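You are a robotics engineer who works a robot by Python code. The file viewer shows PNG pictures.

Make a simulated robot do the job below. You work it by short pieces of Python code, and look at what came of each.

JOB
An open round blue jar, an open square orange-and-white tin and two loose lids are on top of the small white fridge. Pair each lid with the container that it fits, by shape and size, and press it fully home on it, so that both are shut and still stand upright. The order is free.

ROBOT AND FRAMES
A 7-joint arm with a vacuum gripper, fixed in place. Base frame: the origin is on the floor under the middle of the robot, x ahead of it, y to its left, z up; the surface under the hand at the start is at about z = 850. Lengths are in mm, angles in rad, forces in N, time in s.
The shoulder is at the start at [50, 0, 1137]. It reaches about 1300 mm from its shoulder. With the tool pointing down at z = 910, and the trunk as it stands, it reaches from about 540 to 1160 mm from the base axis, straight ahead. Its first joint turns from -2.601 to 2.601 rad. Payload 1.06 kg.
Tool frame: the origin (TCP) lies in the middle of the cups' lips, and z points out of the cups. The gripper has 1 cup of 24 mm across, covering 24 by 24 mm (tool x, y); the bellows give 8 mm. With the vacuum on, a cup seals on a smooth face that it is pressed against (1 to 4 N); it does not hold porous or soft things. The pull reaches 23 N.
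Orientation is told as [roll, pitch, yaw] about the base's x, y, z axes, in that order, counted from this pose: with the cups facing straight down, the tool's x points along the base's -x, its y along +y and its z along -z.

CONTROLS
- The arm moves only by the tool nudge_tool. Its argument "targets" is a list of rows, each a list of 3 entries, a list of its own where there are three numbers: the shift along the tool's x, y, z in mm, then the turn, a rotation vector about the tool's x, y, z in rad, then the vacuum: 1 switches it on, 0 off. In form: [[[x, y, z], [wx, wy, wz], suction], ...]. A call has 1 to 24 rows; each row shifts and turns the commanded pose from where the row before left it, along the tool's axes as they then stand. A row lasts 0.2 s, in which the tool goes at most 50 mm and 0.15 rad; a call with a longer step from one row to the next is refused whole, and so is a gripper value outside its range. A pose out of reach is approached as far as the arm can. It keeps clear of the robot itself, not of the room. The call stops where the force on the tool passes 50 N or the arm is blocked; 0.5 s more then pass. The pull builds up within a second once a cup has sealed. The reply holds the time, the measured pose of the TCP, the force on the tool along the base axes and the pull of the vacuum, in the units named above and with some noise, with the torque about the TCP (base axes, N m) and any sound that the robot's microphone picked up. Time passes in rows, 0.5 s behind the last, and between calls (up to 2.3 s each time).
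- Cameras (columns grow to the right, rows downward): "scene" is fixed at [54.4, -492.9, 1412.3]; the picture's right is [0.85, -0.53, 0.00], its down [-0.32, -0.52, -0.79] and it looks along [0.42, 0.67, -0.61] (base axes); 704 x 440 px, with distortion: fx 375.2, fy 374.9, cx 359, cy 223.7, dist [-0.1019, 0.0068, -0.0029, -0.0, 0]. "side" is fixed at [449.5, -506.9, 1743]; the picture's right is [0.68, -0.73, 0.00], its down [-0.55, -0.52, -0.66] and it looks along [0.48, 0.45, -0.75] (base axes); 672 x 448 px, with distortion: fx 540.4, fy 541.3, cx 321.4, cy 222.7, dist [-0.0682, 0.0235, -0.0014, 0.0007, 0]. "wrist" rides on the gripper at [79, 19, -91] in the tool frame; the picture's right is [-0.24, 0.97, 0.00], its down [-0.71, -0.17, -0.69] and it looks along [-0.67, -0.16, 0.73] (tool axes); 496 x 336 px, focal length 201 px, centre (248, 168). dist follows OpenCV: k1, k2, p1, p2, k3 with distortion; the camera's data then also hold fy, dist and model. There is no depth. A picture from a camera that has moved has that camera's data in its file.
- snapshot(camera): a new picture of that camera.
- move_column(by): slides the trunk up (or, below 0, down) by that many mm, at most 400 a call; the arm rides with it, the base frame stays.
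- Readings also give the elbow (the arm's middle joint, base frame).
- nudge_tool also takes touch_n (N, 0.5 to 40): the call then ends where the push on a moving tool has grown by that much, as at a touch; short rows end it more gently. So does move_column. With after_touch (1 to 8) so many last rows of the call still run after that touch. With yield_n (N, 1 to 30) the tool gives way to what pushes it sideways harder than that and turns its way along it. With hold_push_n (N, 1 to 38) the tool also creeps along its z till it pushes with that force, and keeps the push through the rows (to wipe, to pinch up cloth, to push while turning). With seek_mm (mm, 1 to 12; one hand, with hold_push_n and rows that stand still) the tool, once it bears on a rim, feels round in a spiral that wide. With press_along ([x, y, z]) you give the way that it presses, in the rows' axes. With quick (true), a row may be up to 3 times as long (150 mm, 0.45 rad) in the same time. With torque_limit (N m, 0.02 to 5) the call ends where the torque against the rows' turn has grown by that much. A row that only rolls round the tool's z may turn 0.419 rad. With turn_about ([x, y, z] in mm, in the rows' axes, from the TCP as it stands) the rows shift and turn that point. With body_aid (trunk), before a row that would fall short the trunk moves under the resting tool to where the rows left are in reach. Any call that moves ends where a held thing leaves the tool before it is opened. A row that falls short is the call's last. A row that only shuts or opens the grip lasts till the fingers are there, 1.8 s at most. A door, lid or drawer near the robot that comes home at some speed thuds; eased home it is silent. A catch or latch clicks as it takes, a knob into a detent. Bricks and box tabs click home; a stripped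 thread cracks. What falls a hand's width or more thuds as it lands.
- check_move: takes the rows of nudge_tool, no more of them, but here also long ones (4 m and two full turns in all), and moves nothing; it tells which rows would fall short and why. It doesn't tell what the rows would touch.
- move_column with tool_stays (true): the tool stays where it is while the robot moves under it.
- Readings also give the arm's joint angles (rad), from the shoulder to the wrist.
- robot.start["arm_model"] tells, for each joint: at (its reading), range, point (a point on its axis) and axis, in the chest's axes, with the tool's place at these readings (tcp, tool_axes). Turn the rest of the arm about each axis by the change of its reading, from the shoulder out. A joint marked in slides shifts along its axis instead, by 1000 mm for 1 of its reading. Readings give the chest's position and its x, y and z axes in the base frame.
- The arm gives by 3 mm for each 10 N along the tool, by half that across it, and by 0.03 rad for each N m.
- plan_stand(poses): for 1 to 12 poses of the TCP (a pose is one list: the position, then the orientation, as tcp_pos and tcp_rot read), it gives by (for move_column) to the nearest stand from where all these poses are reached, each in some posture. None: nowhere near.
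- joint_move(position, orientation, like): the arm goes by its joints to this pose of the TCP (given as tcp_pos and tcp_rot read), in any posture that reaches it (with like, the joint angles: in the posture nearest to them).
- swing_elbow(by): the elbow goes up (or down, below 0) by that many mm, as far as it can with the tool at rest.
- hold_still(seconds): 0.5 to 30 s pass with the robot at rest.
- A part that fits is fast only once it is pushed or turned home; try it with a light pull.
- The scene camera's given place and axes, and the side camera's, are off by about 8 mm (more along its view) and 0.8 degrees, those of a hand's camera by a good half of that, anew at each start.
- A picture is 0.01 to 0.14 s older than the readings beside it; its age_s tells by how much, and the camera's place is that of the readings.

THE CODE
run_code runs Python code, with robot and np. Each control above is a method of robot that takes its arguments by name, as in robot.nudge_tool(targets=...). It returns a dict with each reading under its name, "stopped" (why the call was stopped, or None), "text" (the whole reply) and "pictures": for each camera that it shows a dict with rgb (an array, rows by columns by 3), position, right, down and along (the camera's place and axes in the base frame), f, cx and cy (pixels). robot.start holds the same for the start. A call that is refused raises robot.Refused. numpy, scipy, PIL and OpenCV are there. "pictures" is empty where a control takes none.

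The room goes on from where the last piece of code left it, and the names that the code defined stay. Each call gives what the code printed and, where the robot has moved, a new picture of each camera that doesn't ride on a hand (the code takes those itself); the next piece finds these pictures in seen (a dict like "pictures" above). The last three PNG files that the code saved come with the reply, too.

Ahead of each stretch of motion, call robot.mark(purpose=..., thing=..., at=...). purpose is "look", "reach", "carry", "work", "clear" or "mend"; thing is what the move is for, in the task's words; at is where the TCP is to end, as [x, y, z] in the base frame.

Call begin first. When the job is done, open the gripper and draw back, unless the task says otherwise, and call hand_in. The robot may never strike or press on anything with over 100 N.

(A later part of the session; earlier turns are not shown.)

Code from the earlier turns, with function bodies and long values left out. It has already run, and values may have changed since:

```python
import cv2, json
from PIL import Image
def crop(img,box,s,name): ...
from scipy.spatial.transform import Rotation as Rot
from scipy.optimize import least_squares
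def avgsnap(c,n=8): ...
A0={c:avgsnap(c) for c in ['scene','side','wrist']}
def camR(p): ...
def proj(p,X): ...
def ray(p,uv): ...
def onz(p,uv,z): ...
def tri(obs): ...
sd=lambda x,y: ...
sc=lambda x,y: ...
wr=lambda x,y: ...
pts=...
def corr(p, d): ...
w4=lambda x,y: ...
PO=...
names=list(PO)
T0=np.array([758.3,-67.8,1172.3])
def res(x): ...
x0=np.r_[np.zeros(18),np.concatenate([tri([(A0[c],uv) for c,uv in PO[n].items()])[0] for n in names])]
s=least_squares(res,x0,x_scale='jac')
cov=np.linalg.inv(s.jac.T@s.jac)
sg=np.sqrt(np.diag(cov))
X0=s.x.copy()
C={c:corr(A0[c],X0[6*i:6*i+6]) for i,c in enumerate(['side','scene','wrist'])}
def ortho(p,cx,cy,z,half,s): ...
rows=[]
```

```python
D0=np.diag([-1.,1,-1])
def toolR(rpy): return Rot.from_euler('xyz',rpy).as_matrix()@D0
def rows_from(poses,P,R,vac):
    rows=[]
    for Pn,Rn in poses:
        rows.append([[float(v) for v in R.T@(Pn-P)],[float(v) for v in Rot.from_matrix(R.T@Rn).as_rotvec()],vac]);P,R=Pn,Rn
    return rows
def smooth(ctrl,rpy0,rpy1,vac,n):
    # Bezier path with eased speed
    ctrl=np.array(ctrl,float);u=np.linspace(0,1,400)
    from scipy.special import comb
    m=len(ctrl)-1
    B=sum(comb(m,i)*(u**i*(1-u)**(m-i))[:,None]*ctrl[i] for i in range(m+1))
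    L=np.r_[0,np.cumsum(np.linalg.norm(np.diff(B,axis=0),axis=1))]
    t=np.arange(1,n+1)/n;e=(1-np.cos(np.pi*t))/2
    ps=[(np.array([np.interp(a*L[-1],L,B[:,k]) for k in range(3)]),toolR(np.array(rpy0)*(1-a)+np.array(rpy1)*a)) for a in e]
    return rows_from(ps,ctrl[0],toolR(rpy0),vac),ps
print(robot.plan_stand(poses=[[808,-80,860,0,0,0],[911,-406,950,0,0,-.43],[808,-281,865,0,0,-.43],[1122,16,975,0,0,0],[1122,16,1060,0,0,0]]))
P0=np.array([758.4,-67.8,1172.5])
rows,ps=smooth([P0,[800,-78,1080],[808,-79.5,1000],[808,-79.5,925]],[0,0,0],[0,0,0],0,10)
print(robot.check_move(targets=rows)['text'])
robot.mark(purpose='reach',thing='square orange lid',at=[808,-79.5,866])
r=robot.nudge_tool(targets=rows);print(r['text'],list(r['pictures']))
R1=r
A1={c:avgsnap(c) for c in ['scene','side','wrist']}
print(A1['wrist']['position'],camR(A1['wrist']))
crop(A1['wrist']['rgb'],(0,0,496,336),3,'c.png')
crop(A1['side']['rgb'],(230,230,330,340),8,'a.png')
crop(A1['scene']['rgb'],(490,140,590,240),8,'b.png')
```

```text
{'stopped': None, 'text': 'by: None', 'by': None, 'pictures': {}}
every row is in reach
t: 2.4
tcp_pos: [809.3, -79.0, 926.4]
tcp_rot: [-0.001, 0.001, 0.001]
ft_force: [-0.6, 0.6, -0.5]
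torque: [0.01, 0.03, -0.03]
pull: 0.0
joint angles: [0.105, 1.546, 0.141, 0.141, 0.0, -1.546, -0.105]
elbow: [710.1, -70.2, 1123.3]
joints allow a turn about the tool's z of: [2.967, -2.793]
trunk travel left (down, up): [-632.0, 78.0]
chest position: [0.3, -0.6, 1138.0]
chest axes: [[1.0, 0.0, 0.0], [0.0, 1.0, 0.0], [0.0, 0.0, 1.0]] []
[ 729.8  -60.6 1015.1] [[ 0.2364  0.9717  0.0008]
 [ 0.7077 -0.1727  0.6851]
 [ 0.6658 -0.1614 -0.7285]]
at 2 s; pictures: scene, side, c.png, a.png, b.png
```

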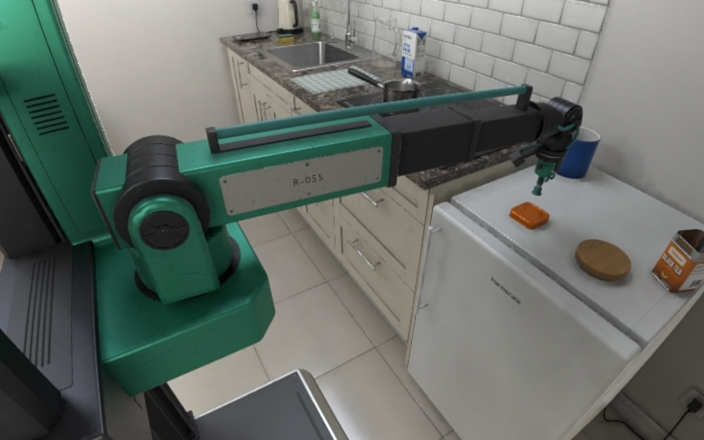

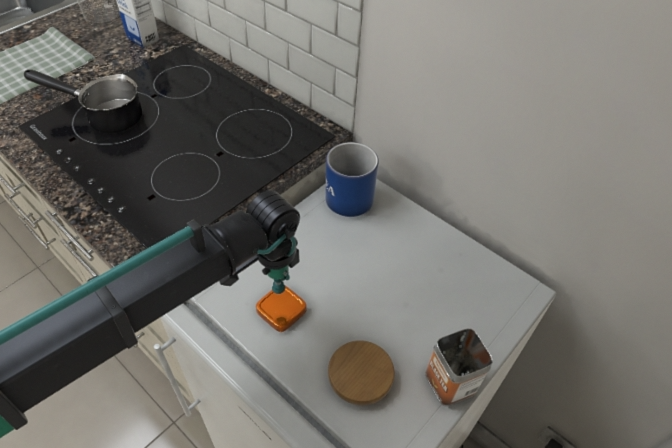

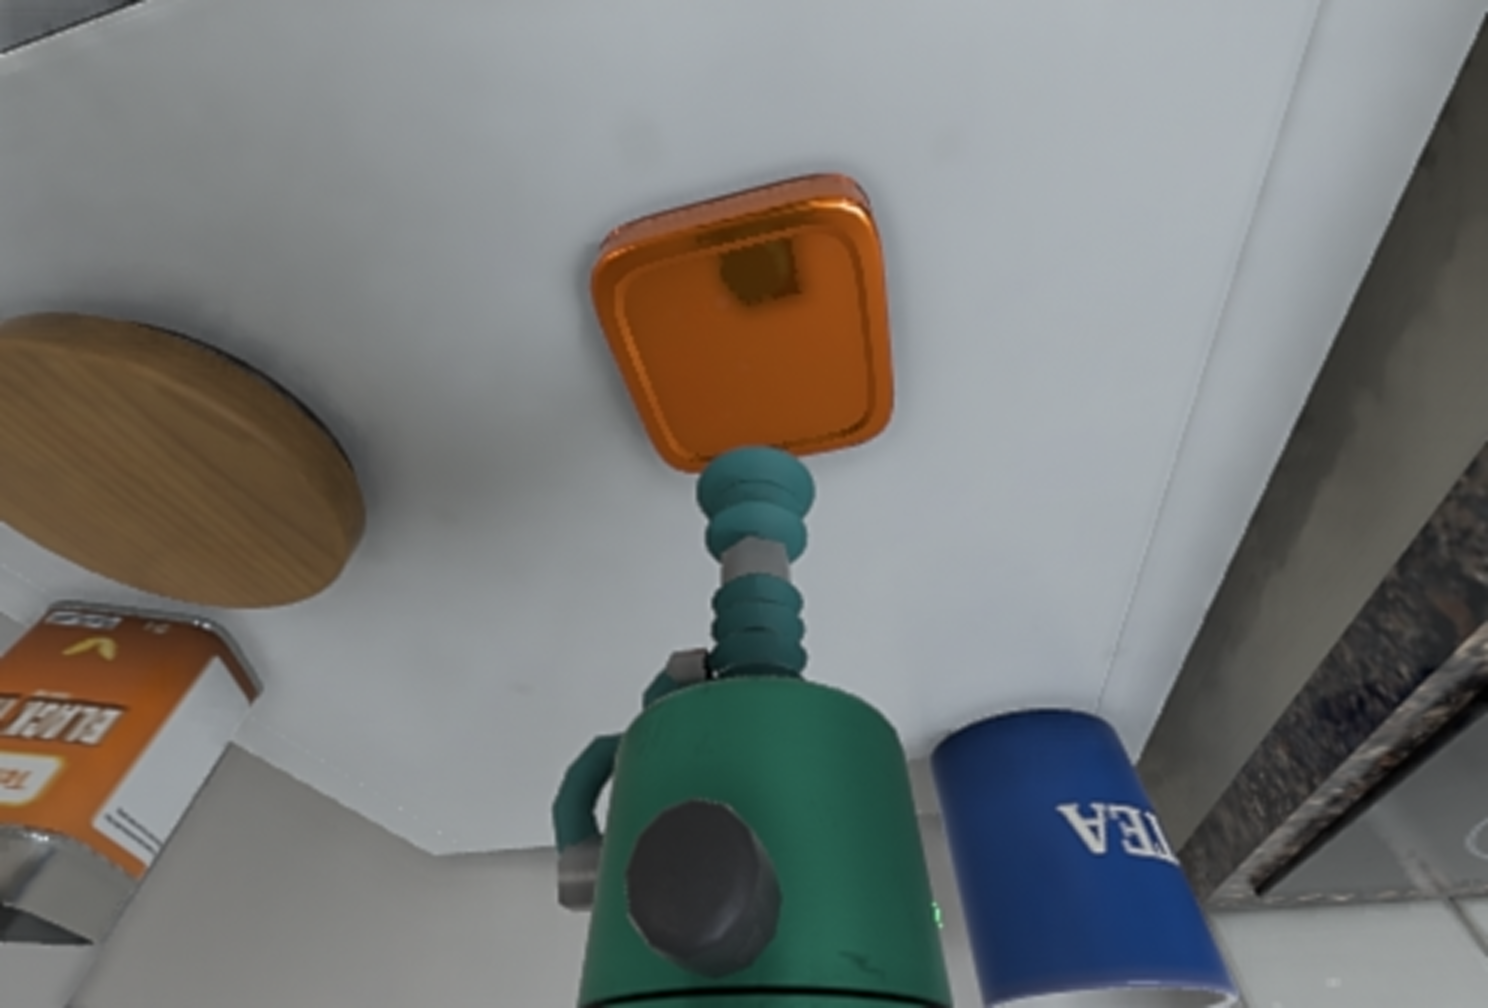

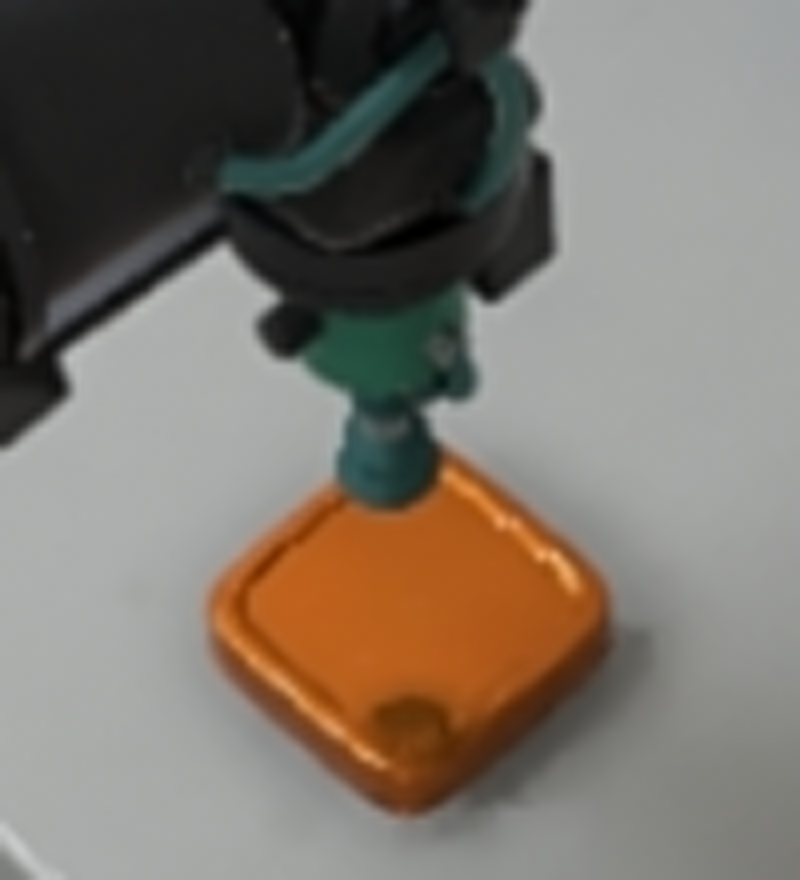

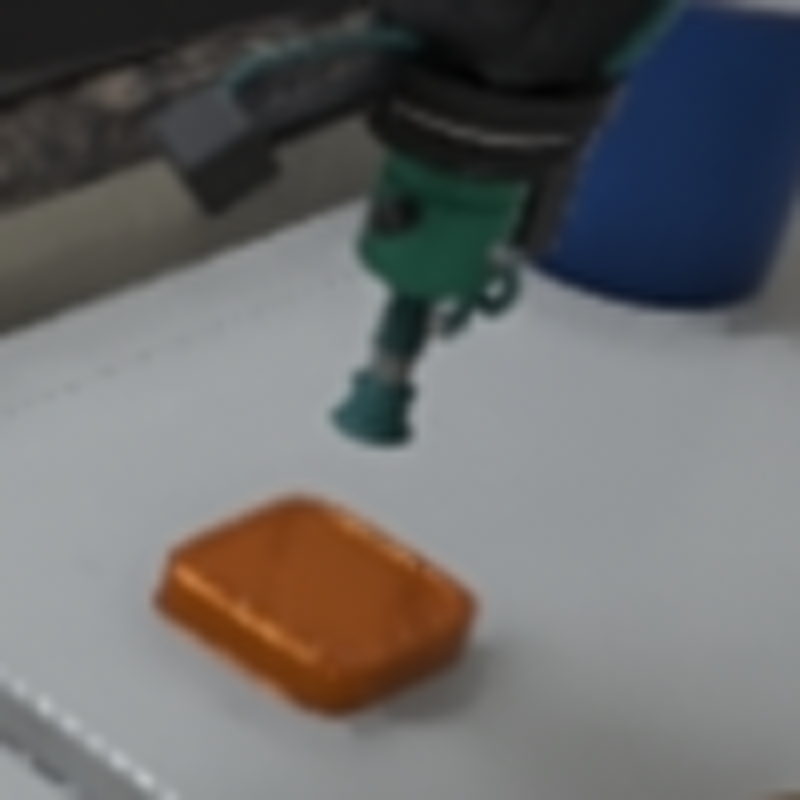

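```python
for ps_ in [[808,-80,860,0,0,0],[911,-406,950,0,0,-.43],[808,-281,865,0,0,-.43],[1122,16,975,0,0,0],[1122,16,1060,0,0,0],[1110,16,975,0,0,0]]:
    print(ps_,robot.plan_stand(poses=[ps_])['text'], robot.check_move(targets=rows_from([(np.array(ps_[:3],float),toolR(ps_[3:]))],np.array([808.5,-79.3,925.5]),D0,0))['text'])
from scipy.ndimage import map_coordinates, gaussian_filter1d
from scipy.spatial import ConvexHull
def circ(x,y,z,R,n=120):
    a=np.arange(n)*2*np.pi/n;return np.c_[x+R*np.cos(a),y+R*np.sin(a),np.full(n,z)]
def rsq(x,y,z,h,r,yaw,n=10):
    P=[]
    for k in range(4):
        a=k*np.pi/2+np.linspace(0,np.pi/2,n);c=(h-r)*np.sqrt(2)*np.array([np.cos(k*np.pi/2+np.pi/4),np.sin(k*np.pi/2+np.pi/4)])
        P.append(c+r*np.c_[np.cos(a),np.sin(a)])
    P=np.vstack(P)@np.array([[np.cos(yaw),np.sin(yaw)],[-np.sin(yaw),np.cos(yaw)]])
    return np.c_[P+[x,y],np.full(len(P),z)]
def hull(uv): return uv[ConvexHull(uv).vertices]
def sdist(H,pts):
    E=np.roll(H,-1,0)-H;L=np.linalg.norm(E,axis=1);N=np.c_[E[:,1],-E[:,0]]/L[:,None]
    return (pts@N.T-(H*N).sum(1)).max(1)
def samples(H,step=1.5):
    Hc=np.vstack([H,H[:1]]);L=np.r_[0,np.cumsum(np.linalg.norm(np.diff(Hc,axis=0),axis=1))]
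    s=np.arange(0,L[-1],step);f=lambda s:np.c_[np.interp(s%L[-1],L,Hc[:,0]),np.interp(s%L[-1],L,Hc[:,1])]
    P=f(s);T=f(s+.7)-f(s-.7);T/=np.linalg.norm(T,axis=1)[:,None]
    return P,np.c_[T[:,1],-T[:,0]]
def edges(F,H,w,keep=None,minmag=3,mode='up',step=1.5):
    P,N=samples(H,step);t=np.arange(-w-1,w+1.01,.1)
    Q=P[:,None]+t[None,:,None]*N[:,None]
    ok=(Q[...,0].min(1)>1)&(Q[...,1].min(1)>1)&(Q[...,0].max(1)<F.shape[1]-2)&(Q[...,1].max(1)<F.shape[0]-2)
    v=map_coordinates(F,[Q[...,1],Q[...,0]],order=3,mode='nearest')
    if mode=='ridge': g=-gaussian_filter1d(v-v.mean(1,keepdims=True),6,axis=1,order=2,mode='nearest')*100
    else: g=gaussian_filter1d(v,5,axis=1,order=1,mode='nearest')*10
    if mode=='down':g=-g
    if mode=='abs':g=abs(g)
    g=g[:,10:-10];tt=t[10:-10];i=g.argmax(1);m=g.max(1)
    ok&=(i>0)&(i<len(tt)-1)&(m>minmag)
    E=P+tt[i][:,None]*N
    if keep is not None: ok&=keep(E,N)
    return E[ok]
lum=lambda p:p['f32']@np.array([.299,.587,.114],np.float32)
blu=lambda p:p['f32'][...,2]
def overlay(p,box,s,curves=(),pts=(),name=None):
    x0,y0,x1,y1=box
    im=cv2.resize(np.ascontiguousarray(p['rgb'][y0:y1,x0:x1]),None,fx=s,fy=s,interpolation=cv2.INTER_CUBIC)
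    f=lambda uv:np.round(((uv-[x0,y0]+.5)*s-.5)*16).astype(np.int32)
    for H in curves: cv2.polylines(im,[f(H)],True,(0,255,0),1,cv2.LINE_AA,4)
    for E in pts:
        for e in f(E): cv2.circle(im,tuple(int(v) for v in e),20,(255,0,255),-1,cv2.LINE_AA,4)
    if name: Image.fromarray(im).save(name)
    return im
w3=lambda x,y:np.array([(x+.5)/3-.5,(y+.5)/3-.5])
Cw1=corr(A1['wrist'],X0[12:18])
cur=[hull(proj(Cw1,np.vstack([rsq(808.4,-79.5,z,37.5,11,0) for z in(846,863)]))),hull(proj(Cw1,np.vstack([circ(808.4,-281.2,z,57) for z in(854,868)]))),hull(proj(Cw1,np.vstack([circ(1121.7,16.2,z,55) for z in(846,968)]))),proj(Cw1,rsq(911,-406,956,36,10,-.43)),proj(Cw1,rsq(911,-406,846,37,10,-.43))]
overlay(A1['wrist'],(0,0,496,336),3,cur,name='c.png');
```

```text
[808, -80, 860, 0, 0, 0] by: 0.0 every row is in reach
[911, -406, 950, 0, 0, -0.43] by: 0.0 every row is in reach
[808, -281, 865, 0, 0, -0.43] by: 0.0 every row is in reach
[1122, 16, 975, 0, 0, 0] by: None every row is in reach
[1122, 16, 1060, 0, 0, 0] by: None every row is in reach
[1110, 16, 975, 0, 0, 0] by: None every row is in reach
at 2 s; pictures: scene, side, c.png
```

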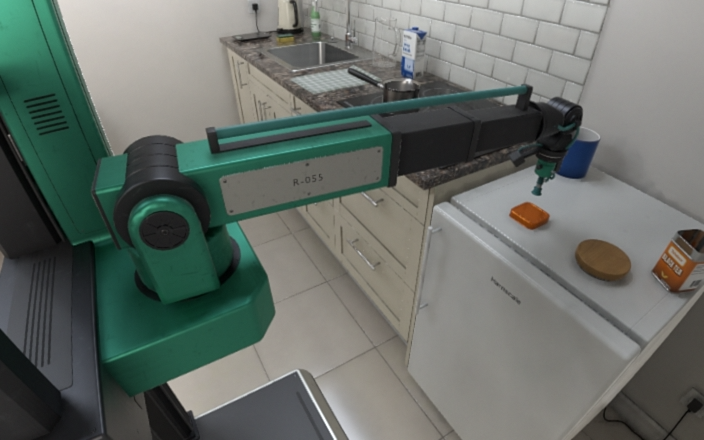

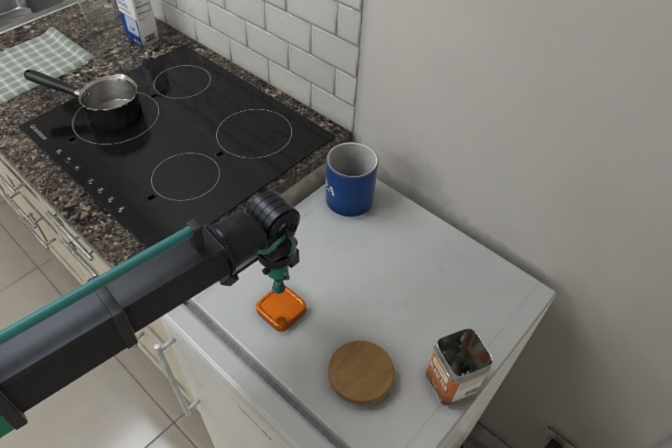

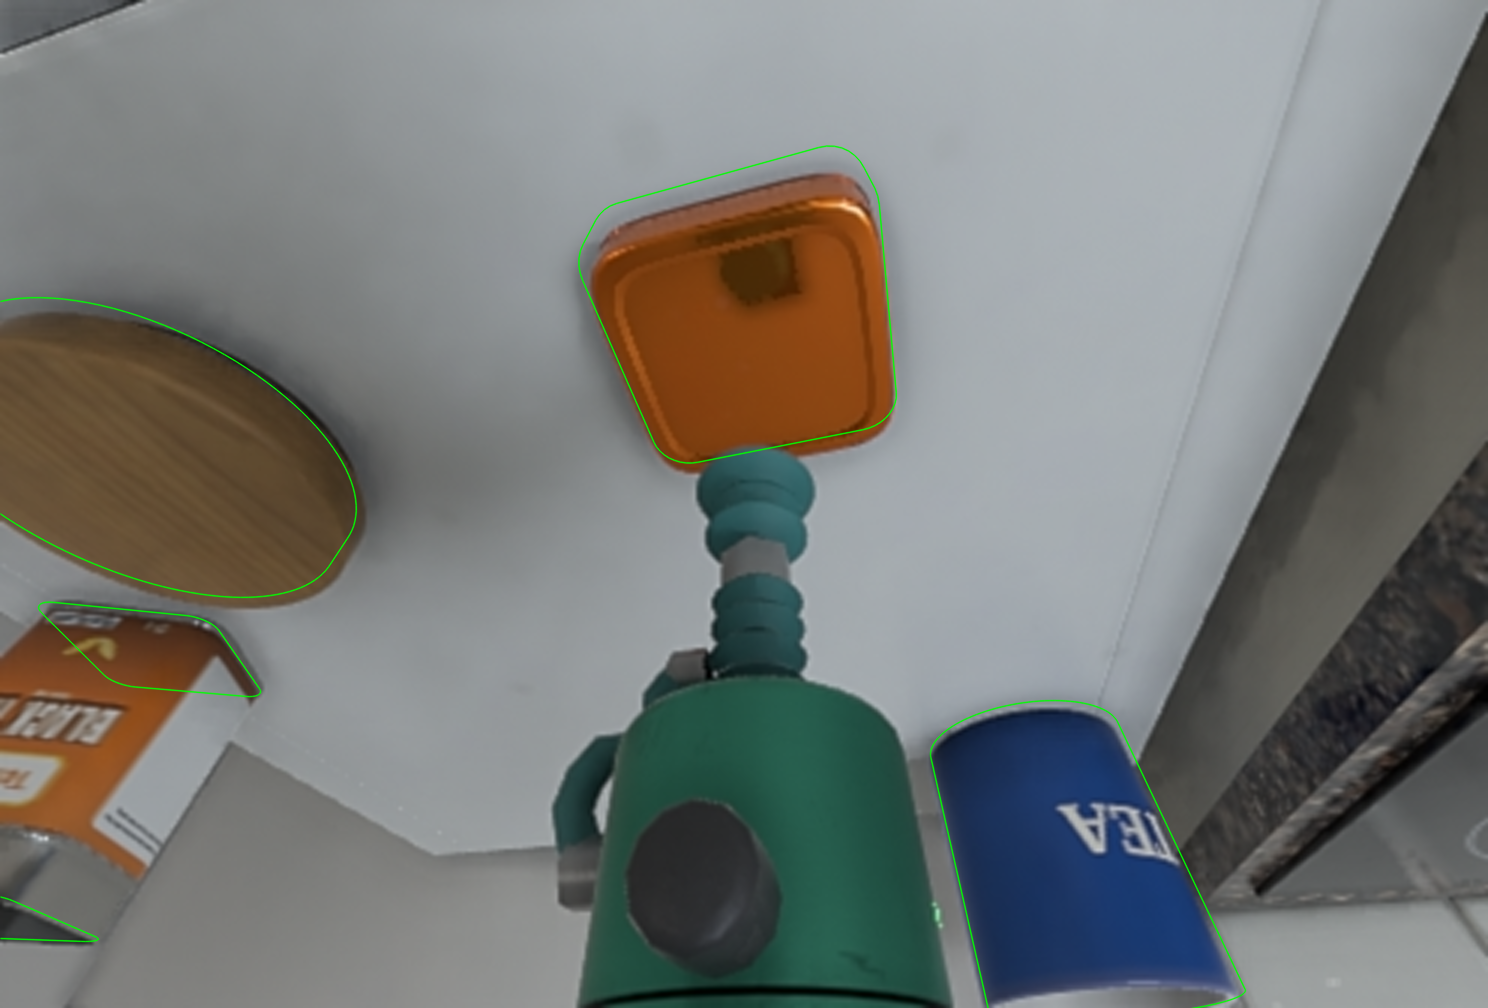

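```python
PAR={};PRI={}
def addp(n,v,mu=None,sig=None):
    PAR[n]=np.array(v,float)
    PRI[n]=(np.array(v if mu is None else mu,float),np.array(sig,float)*np.ones(len(v)))
for i,(c,s_) in enumerate([('side',1),('scene',1),('wrist',.55)]):
    addp(c,X0[6*i:6*i+6],np.zeros(6),s_*np.array([5,5,8,.009,.009,.009]))
addp('zf',[849],sig=10)
addp('olid',[811,-79,17,37,11,0],sig=[20,20,4,4,4,.2])   # x,y,height,half,r,yaw
addp('wlid',[810,-280,22,57,14],sig=[20,20,5,5,4])   # x,y,top height,R,thick
addp('jar',[1120,16,121,55,51],sig=[20,20,10,5,5])
addp('tin',[911,-405,108,35.5,10,-.43],sig=[20,20,10,4,4,.2])
addp('off',[79,18.7,-90.5],sig=.7)
addp('cupR',[12],sig=.1)
addp('bias',[0,0,0],sig=.15)
VIEW={'side':A0['side'],'scene':A0['scene'],'w0':A0['wrist'],'w1':A1['wrist'],'side1':A1['side'],'scene1':A1['scene']}
for v in['w0','w1']: addp('d'+v,np.zeros(6),sig=[.4,.4,.4,.001,.001,.001])
Rct=np.mean([camR(A0['wrist'])@toolR([-.001,.001,.0005]),camR(A1['wrist'])@toolR([-.0005,.001,0])],0)
u,_,vt=np.linalg.svd(Rct);Rct=u@vt;print(Rct)
def ckind(v): return 'wrist' if v[0]=='w' else ('side' if v.startswith('side') else 'scene')
def cam(P,v):
    if v[0]=='w': return corr(corr(VIEW[v],P['d'+v]),P['wrist'])
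    return corr(VIEW[v],P[ckind(v)])
def toolpose(P,v):
    q=corr(VIEW[v],P['d'+v]);Rt=camR(q).T@Rct
    return q['position']-Rt@P['off'],Rt
def m_olid(P):
    x,y,h,a,r,yaw=P['olid'];z=P['zf'][0]
    return np.vstack([rsq(x,y,z+.3,a,r,yaw),rsq(x,y,z+h-2,a,r,yaw),rsq(x,y,z+h-.6,a-.6,r-.6,yaw),rsq(x,y,z+h,a-2,r-2,yaw)])
def m_wlid(P):
    x,y,h,R,t=P['wlid'];z=P['zf'][0]+h
    return np.vstack([circ(x,y,z-t,R,72),circ(x,y,z-1.5,R,72),circ(x,y,z,R-1.5,72)])
def m_jar(P):
    x,y,h,R,Ri=P['jar'];z=P['zf'][0]
    return np.vstack([circ(x,y,z,R-3,72),circ(x,y,z+3,R,72),circ(x,y,z+h-1,R,72)])
def m_jarrim(P):
    x,y,h,R,Ri=P['jar'];return circ(x,y,P['zf'][0]+h-.5,(R+Ri)/2,72)
def m_tin(P):
    x,y,h,a,r,yaw=P['tin'];return rsq(x,y,P['zf'][0]+h,a,r,yaw)
def m_cup(v):
    def f(P):
        T,Rt=toolpose(P,v);return T+circ(0,0,-.3,P['cupR'][0],48)@Rt.T
    return f
OBS=[]
def addo(v,model,F,mode='up',keep=None,sig=.4,minmag=3,name='',bias=True): OBS.append(dict(v=v,model=model,F=F(VIEW[v]),mode=mode,keep=keep,sig=sig,minmag=minmag,name=name,bias=bias))
notcup=lambda E,N:np.hypot((E[:,0]-251.5),(E[:,1]-164)*1.25)>24
for v in['side','scene','w0','w1']:
    addo(v,m_olid,blu,keep=notcup if v[0]=='w' else None,name='olid')
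    addo(v,m_wlid,blu,name='wlid')
red=lambda p:p['f32'][...,0]
addo('side',m_jar,red,keep=lambda E,N:(E[:,1]>185)|((E[:,0]>370)&(E[:,1]>166)),name='jar')
addo('scene',m_jar,red,keep=lambda E,N:(E[:,1]>161)|((E[:,0]>585)&(E[:,1]>143)),name='jar')
addo('w0',m_jar,red,keep=lambda E,N:(E[:,1]<185)|((E[:,0]<300)&(E[:,1]<205)),name='jar')
addo('w1',m_jar,red,keep=lambda E,N:((E[:,0]<378)&(E[:,1]<328))|((E[:,1]>308)&(E[:,1]<326)),name='jar')
for v in['side','scene','w0']: addo(v,m_jarrim,lum,mode='ridge',minmag=8,name='jarrim',sig=.5,bias=False)
addo('side',m_tin,lum,name='tin');addo('w0',m_tin,lum,name='tin');addo('scene',m_tin,lum,name='tin',sig=.6);addo('w1',m_tin,lum,name='tin',sig=.8)
addo('w0',m_cup('w0'),lum,keep=lambda E,N:E[:,1]<170,name='cup')
addo('side1',m_cup('w1'),red,keep=lambda E,N:N[:,1]>-.1,name='cup',sig=.5)
addo('scene1',m_cup('w1'),red,keep=lambda E,N:N[:,1]>-.1,name='cup',sig=.5)
addo('scene',m_cup('w0'),red,keep=lambda E,N:N[:,1]>-.1,name='cup',sig=.5)
PT=[]  # (view, fn, uv, sig)
addp('s1',[984,-249],sig=30);addp('fc',[1217,-454,849],sig=[30,30,30])
fs1=lambda P:np.r_[P['s1'],P['zf']];ffc=lambda P:P['fc']
PT+=[('side',fs1,sd(705,738),.5),('scene',fs1,sc(708,602),.6),('w0',fs1,w4(493,463),.5),('w1',fs1,w3(521,688),.6),
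     ('side',ffc,np.array([555.5,293]),1),('w0',ffc,w4(384,696),.8),('w1',ffc,w3(436,855),.8),
     ('side',lambda P:toolpose(P,'w0')[0],np.array([239.2,206.2]),.5)]
KI={'side':0,'scene':1,'wrist':2}
def find(w,only=None):
    for o in OBS:
        if only is not None and o not in only: continue
        H=hull(proj(cam(PAR,o['v']),o['model'](PAR)))
        ww=w*(2 if o['v'][0]=='w' and o['v']!='w0' else 1)
        o['E']=edges(o['F'],H,ww,o['keep'],o['minmag'],o['mode'],step=1.5 if ww==w else 2.5)
def ores(P,o,c):
    if len(o['E'])==0: return np.zeros(0)
    return sdist(hull(proj(c,o['model'](P))),o['E'])-(P['bias'][KI[ckind(o['v'])]] if o['bias'] else 0)
def solve(free=None,show=True):
    keys=list(PAR) if free is None else free;idx=np.cumsum([0]+[len(PAR[k]) for k in keys])
    sc_=np.concatenate([PRI[k][1] for k in keys]);mu=np.concatenate([PRI[k][0] for k in keys])
    def unp(z):
        x=mu+z*sc_;P=dict(PAR)
        for i,k in enumerate(keys):P[k]=x[idx[i]:idx[i+1]]
        return P
    def f(z):
        P=unp(z);Cs={v:cam(P,v) for v in VIEW};r=[z]
        for o in OBS:
            e=ores(P,o,Cs[o['v']])/o['sig'];e=np.sign(e)*np.sqrt(np.log1p(e*e))
            r.append(e*min(1,np.sqrt(25/max(len(e),1))))
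        for v,fn,uv,sg in PT:r.append((proj(Cs[v],fn(P))[0]-uv)/sg)
        for fn in EXTRA:r.append(np.atleast_1d(fn(P)))
        return np.concatenate(r)
    z0=(np.concatenate([PAR[k] for k in keys])-mu)/sc_
    s=least_squares(f,z0,diff_step=None,max_nfev=15,ftol=1e-4)
    PAR.update(unp(s.x));sg=np.sqrt(np.diag(np.linalg.inv(s.jac.T@s.jac)))*sc_
    if show:
        print('cost',s.cost)
        for i,k in enumerate(keys):print(k,PAR[k].round(4 if k in KI or k[0]=='d' else 3),'+-',sg[idx[i]:idx[i+1]].round(3 if k in KI else 2))
        for o in OBS:
            e=ores(PAR,o,cam(PAR,o['v']));print(o['v'],o['name'],len(e),np.round(np.median(e),2) if len(e) else '',np.round(1.48*np.median(abs(e)),2) if len(e) else '',end=' | ')
EXTRA=[]
import time;t=time.time()
find(4);solve(show=False);find(2);solve(show=False);find(1.5);solve();print(time.time()-t)
def showv(v,box,s,name=None):
    os_=[o for o in OBS if o['v']==v]
    return overlay(VIEW[v],box,s,[hull(proj(cam(PAR,v),o['model'](PAR))) for o in os_],[o['E'] for o in os_],name)
showv('w1',(0,0,496,336),3,'c.png');showv('side',(230,120,530,420),4,'a.png');showv('w0',(80,40,360,240),5,'b.png');
```

```text
[[-0.2355  0.9719 -0.0016]
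 [-0.7075 -0.1726 -0.6853]
 [-0.6663 -0.1603  0.7282]]
cost 85.40139794733288
side [ 0.589   1.7037 -0.6737  0.0014  0.0119 -0.0027] +- [2.437 1.9   2.289 0.002 0.003 0.003]
scene [ 5.0712  0.2599 12.5938 -0.0077 -0.0078 -0.0057] +- [2.604 1.653 2.395 0.002 0.003 0.003]
wrist [-1.5325 -0.1536 -3.4243  0.0002 -0.0014  0.0007] +- [0.717 0.697 0.939 0.002 0.002 0.003]
zf [848.928] +- [1.05]
olid [810.274 -80.147  18.179  37.921  14.797  -0.007] +- [0.87 0.8  0.61 0.21 0.54 0.01]
wlid [ 810.388 -279.871   26.388   56.576   19.927] +- [1.1  0.95 0.6  0.22 0.48]
jar [1121.386   16.288  123.581   54.169   49.235] +- [1.43 1.39 0.44 0.24 0.48]
tin [ 910.256 -404.103  112.187   35.016   12.893   -0.456] +- [1.42 1.17 0.68 0.21 0.95 0.01]
off [ 78.978  18.602 -90.475] +- [0.67 0.67 0.68]
cupR [12.133] +- [0.08]
bias [ 0.104 -0.052 -0.018] +- [0.07 0.06 0.07]
dw0 [ 0.2563  0.1562  0.0586 -0.0007  0.0001  0.0011] +- [0.35 0.36 0.37 0.   0.   0.  ]
dw1 [-0.2597 -0.1636 -0.103   0.0006 -0.0001 -0.0011] +- [0.35 0.36 0.38 0.   0.   0.  ]
s1 [ 984.187 -248.727] +- [1.44 1.25]
fc [1216.29  -453.073  846.01 ] +- [3.22 2.44 2.32]
side olid 97 0.09 0.16 | side wlid 128 -0.01 0.2 | scene olid 69 -0.04 0.22 | scene wlid 102 0.19 0.37 | w0 olid 102 0.01 0.17 | w0 wlid 122 -0.08 0.28 | w1 olid 117 -0.0 0.26 | w1 wlid 116 0.01 0.37 | side jar 74 -0.02 0.17 | scene jar 54 -0.05 0.15 | w0 jar 61 -0.09 0.17 | w1 jar 74 0.11 0.31 | side jarrim 87 0.09 0.15 | scene jarrim 57 -0.19 0.43 | w0 jarrim 72 0.0 0.15 | side tin 101 0.01 0.18 | w0 tin 73 0.02 0.2 | scene tin 38 -0.15 0.36 | w1 tin 24 -0.03 0.15 | w0 cup 46 0.03 0.15 | side1 cup 14 -0.05 0.15 | scene1 cup 8 0.13 0.19 | scene cup 10 0.04 0.07 | 16.1160249710083
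at 2 s; pictures: c.png, a.png, b.png
```

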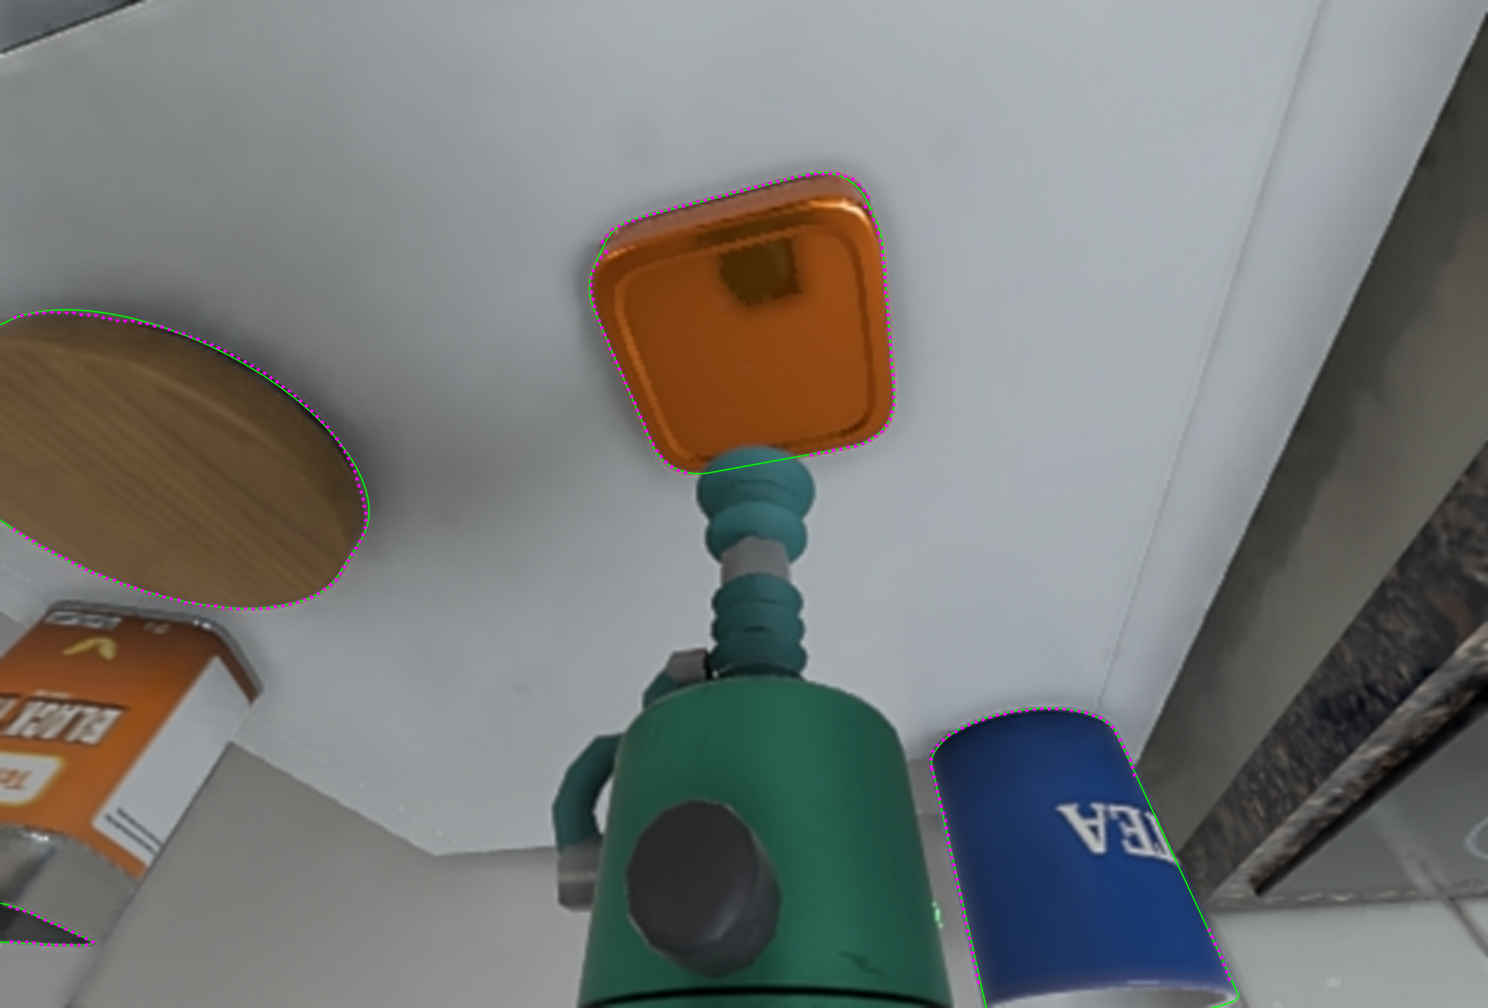

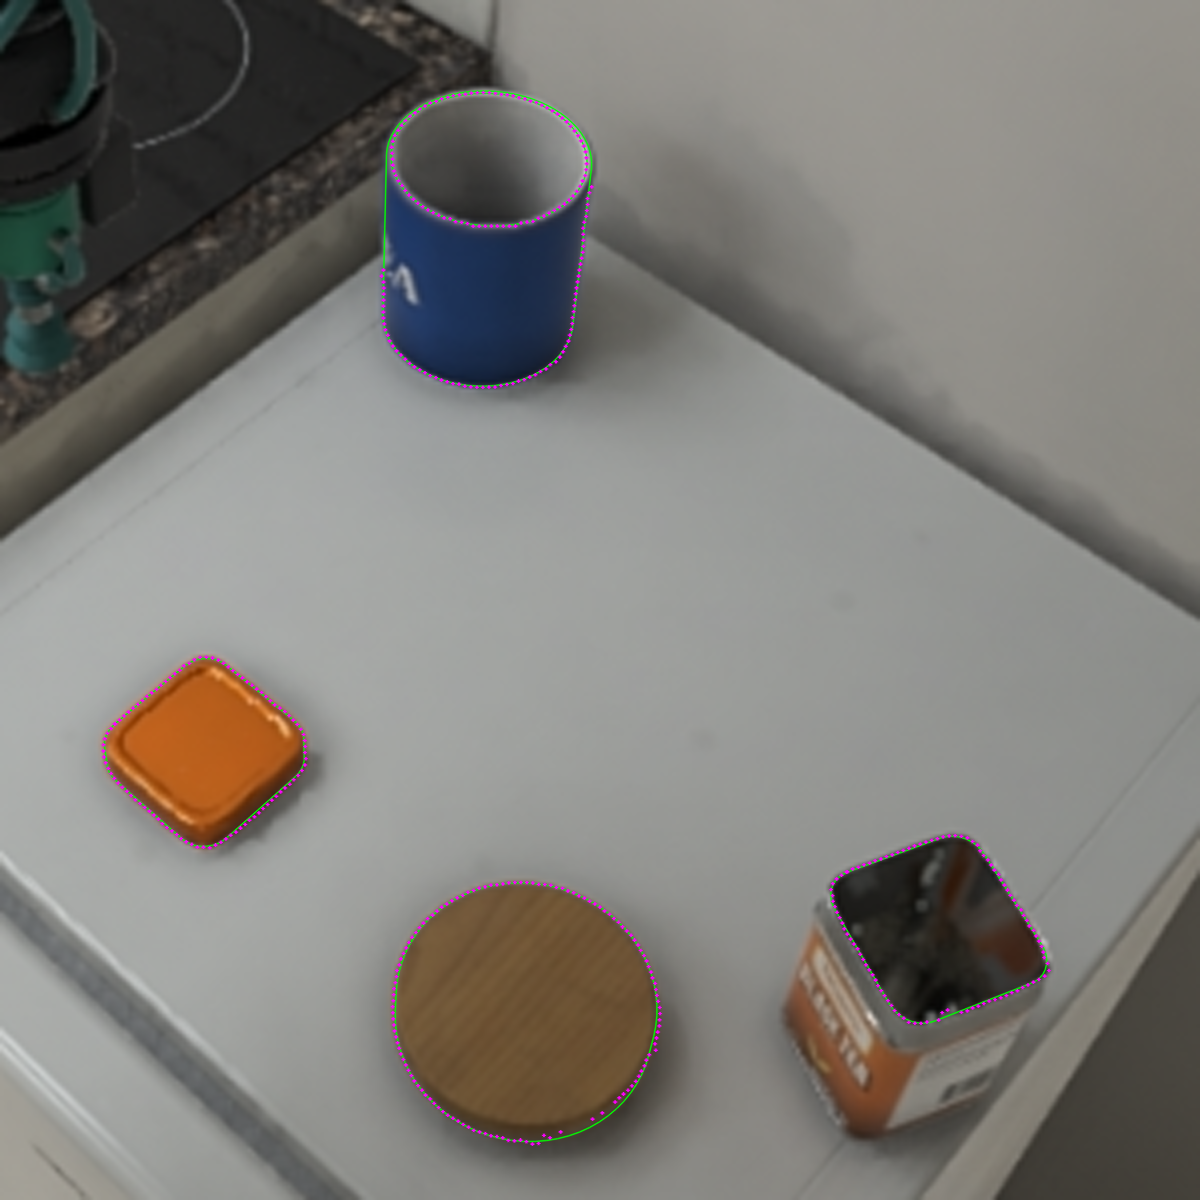

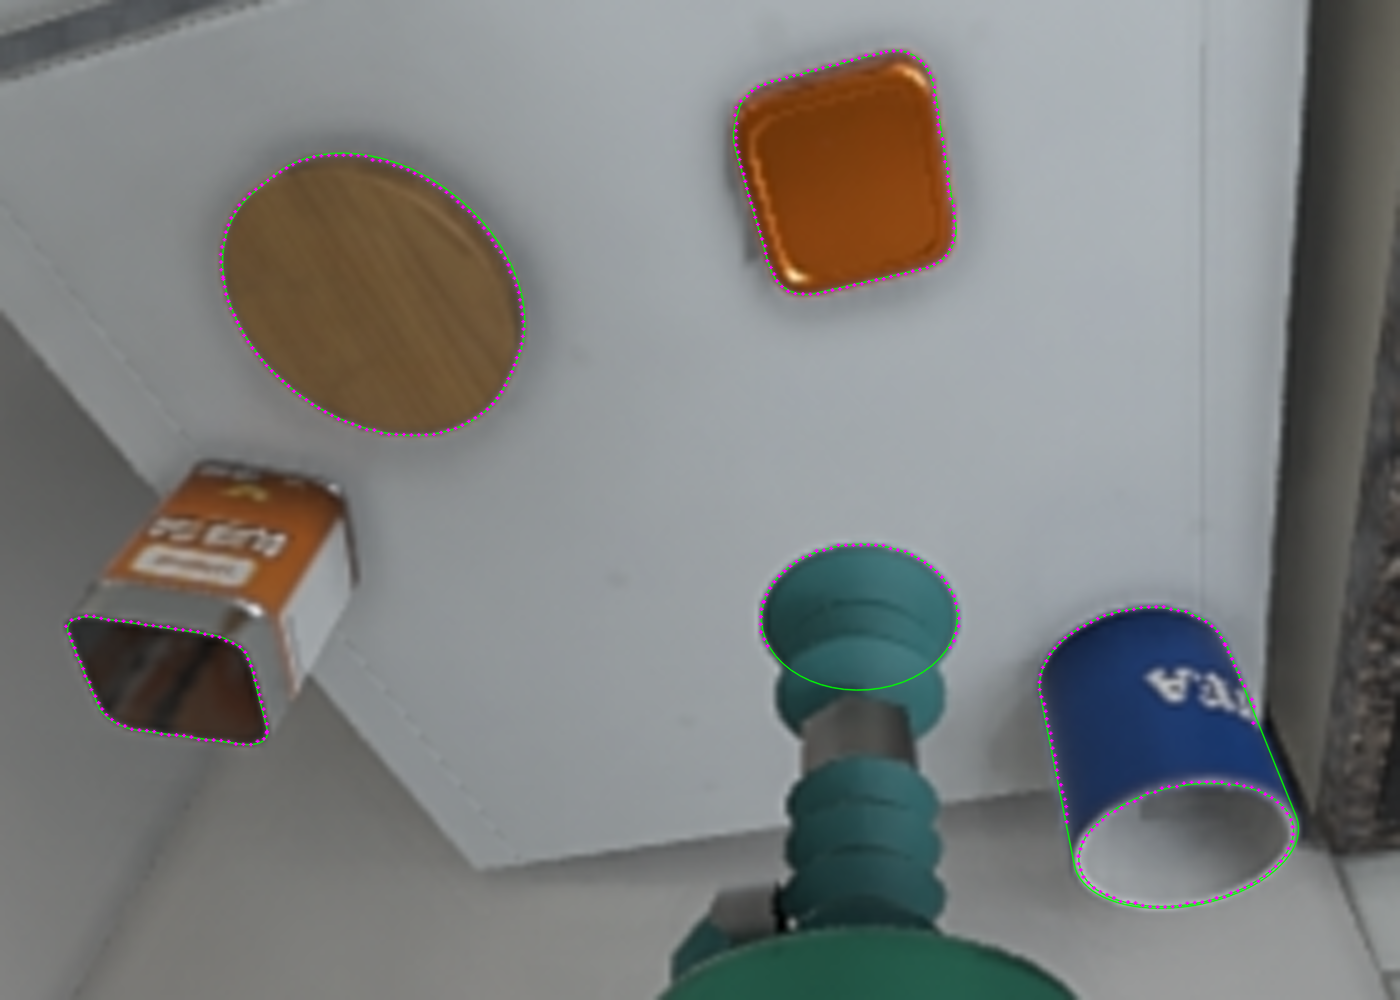

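```python
T,Rt=toolpose(PAR,'w1');print(T,toolpose(PAR,'w0')[0],Rot.from_matrix(Rt@D0).as_euler('xyz'))
x,y=PAR['olid'][:2]
ps=[(np.array([x,y,z]),D0) for z in (900,880,874,870,867,865,863,861,859)]
rows=rows_from(ps,T,D0,0)
for r_ in rows[2:]: r_[2]=1
robot.mark(purpose='reach',thing='square orange lid',at=[float(x),float(y),865])
r=robot.nudge_tool(targets=rows,touch_n=3);print(r['text']);R2=r
A2={c:avgsnap(c) for c in ['scene','side','wrist']}
print(A2['wrist']['position'])
crop(A2['wrist']['rgb'],(0,0,496,336),3,'c.png')
```

```text
[808.4032 -79.5446 924.5029] [ 758.7468  -67.953  1171.9459] [-0.0013  0.0014 -0.0002]
t: 5.8
tcp_pos: [810.1, -79.3, 866.7]
tcp_rot: [-0.001, 0.001, 0.001]
ft_force: [-0.1, -0.2, 0.5]
torque: [-0.02, 0.01, 0.02]
pull: 23.7
joint angles: [0.105, 1.471, 0.145, 0.145, 0.0, -1.471, -0.105]
elbow: [711.5, -69.8, 1070.4]
joints allow a turn about the tool's z of: [2.967, -2.793]
trunk travel left (down, up): [-632.0, 78.0]
chest position: [0.2, -0.6, 1138.0]
chest axes: [[1.0, 0.0, 0.0001], [0.0, 1.0, 0.0], [-0.0001, 0.0, 1.0]]
stopped in row 7: the force on the tool changed by as much as was asked; the commanded pose now lies on the row's line, as far along as the tool got
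[732.  -62.  957.3]
at 6 s; pictures: scene, side, c.png
```

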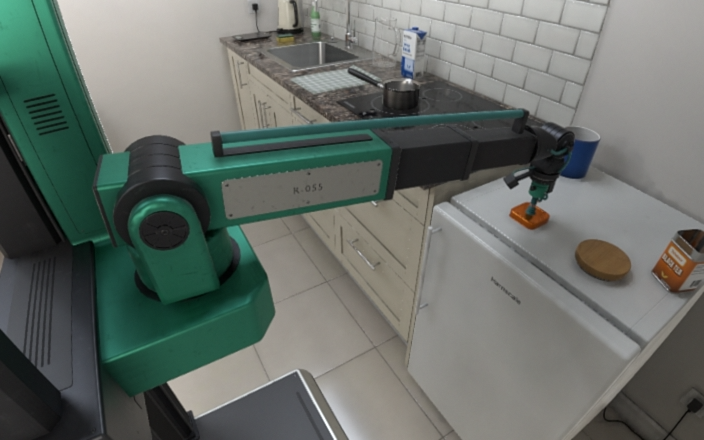

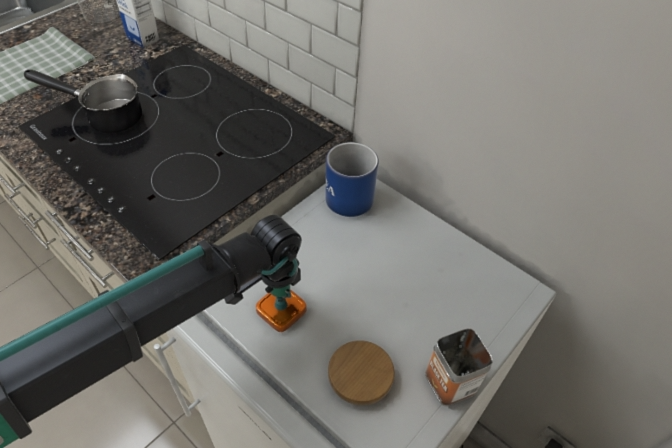

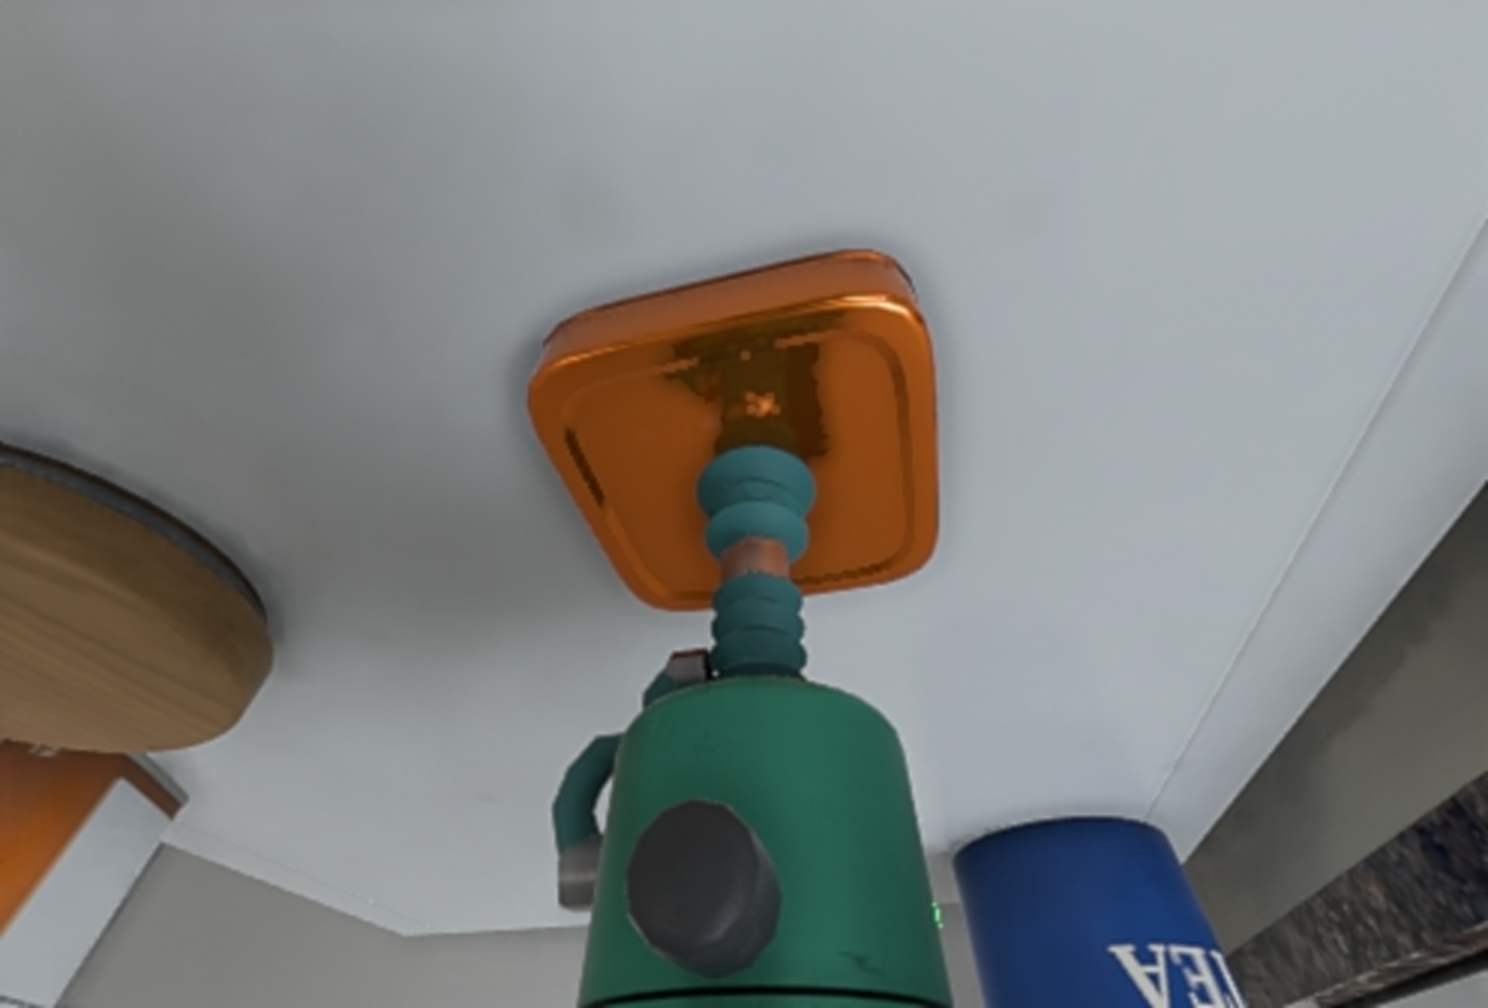

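```python
def addview(v,p):
    VIEW[v]=p
    if v[0]=='w': addp('d'+v,np.zeros(6),sig=[.4,.4,.4,.001,.001,.001])
addview('w2',A2['wrist']);T2,Rt=toolpose(PAR,'w2');print(T2)
Pc=np.array([810.3,-80.1,866.5])
yawT=float(PAR['tin'][5]-PAR['olid'][5]);G=np.array([PAR['tin'][0],PAR['tin'][1],1015])
rows,ps=smooth([Pc,[810,-80,1010],[885,-330,1065],G],[0,0,0],[0,0,yawT],1,15)
print(max(np.linalg.norm(r_[0]) for r_ in rows),np.array([p[0] for p in ps]).round())
print(robot.check_move(targets=rows)['text'])
robot.mark(purpose='carry',thing='square orange lid to the tin',at=[float(G[0]),float(G[1]),980])
r=robot.nudge_tool(targets=rows);print(r['text']);R3=r
A3={c:avgsnap(c) for c in ['scene','side','wrist']}
addview('w3',A3['wrist']);addview('side3',A3['side']);addview('scene3',A3['scene'])
print(G,toolpose(PAR,'w3')[0])
overlay(A3['wrist'],(130,20,370,220),6,[hull(proj(cam(PAR,'w3'),m_tin(PAR)))],name='c.png')
crop(A3['side']['rgb'],(400,270,540,420),7,'a.png')
crop(A3['scene']['rgb'],(604,170,704,300),7,'b.png')
```

```text
[811.0646 -80.72   866.9248]
43.975595972231105 [[ 810.  -80.  871.]
 [ 811.  -81.  885.]
 [ 812.  -87.  906.]
 [ 816. -100.  932.]
 [ 823. -122.  959.]
 [ 832. -152.  983.]
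 [ 843. -189. 1003.]
 [ 855. -229. 1018.]
 [ 867. -269. 1028.]
 [ 879. -307. 1032.]
 [ 890. -341. 1033.]
 [ 899. -369. 1029.]
 [ 905. -389. 1023.]
 [ 909. -400. 1017.]
 [ 910. -404. 1015.]]
every row is in reach
t: 9.0
tcp_pos: [910.4, -403.6, 1016.3]
tcp_rot: [-0.002, 0.001, -0.445]
ft_force: [0.5, -0.6, 0.3]
torque: [0.02, 0.01, 0.01]
pull: 23.2
joint angles: [0.438, 1.648, 0.237, 0.237, -0.002, -1.651, 0.007]
elbow: [821.2, -360.0, 1201.7]
joints allow a turn about the tool's z of: [2.967, -2.967]
trunk travel left (down, up): [-632.0, 78.0]
chest position: [0.3, -0.5, 1138.0]
chest axes: [[1.0, 0.0, 0.0], [0.0, 1.0, -0.0001], [0.0, 0.0001, 1.0]]
[ 910.2559 -404.1033 1015.    ] [ 910.6658 -404.8673 1015.9945]
at 9 s; pictures: scene, side, c.png, a.png, b.png
```

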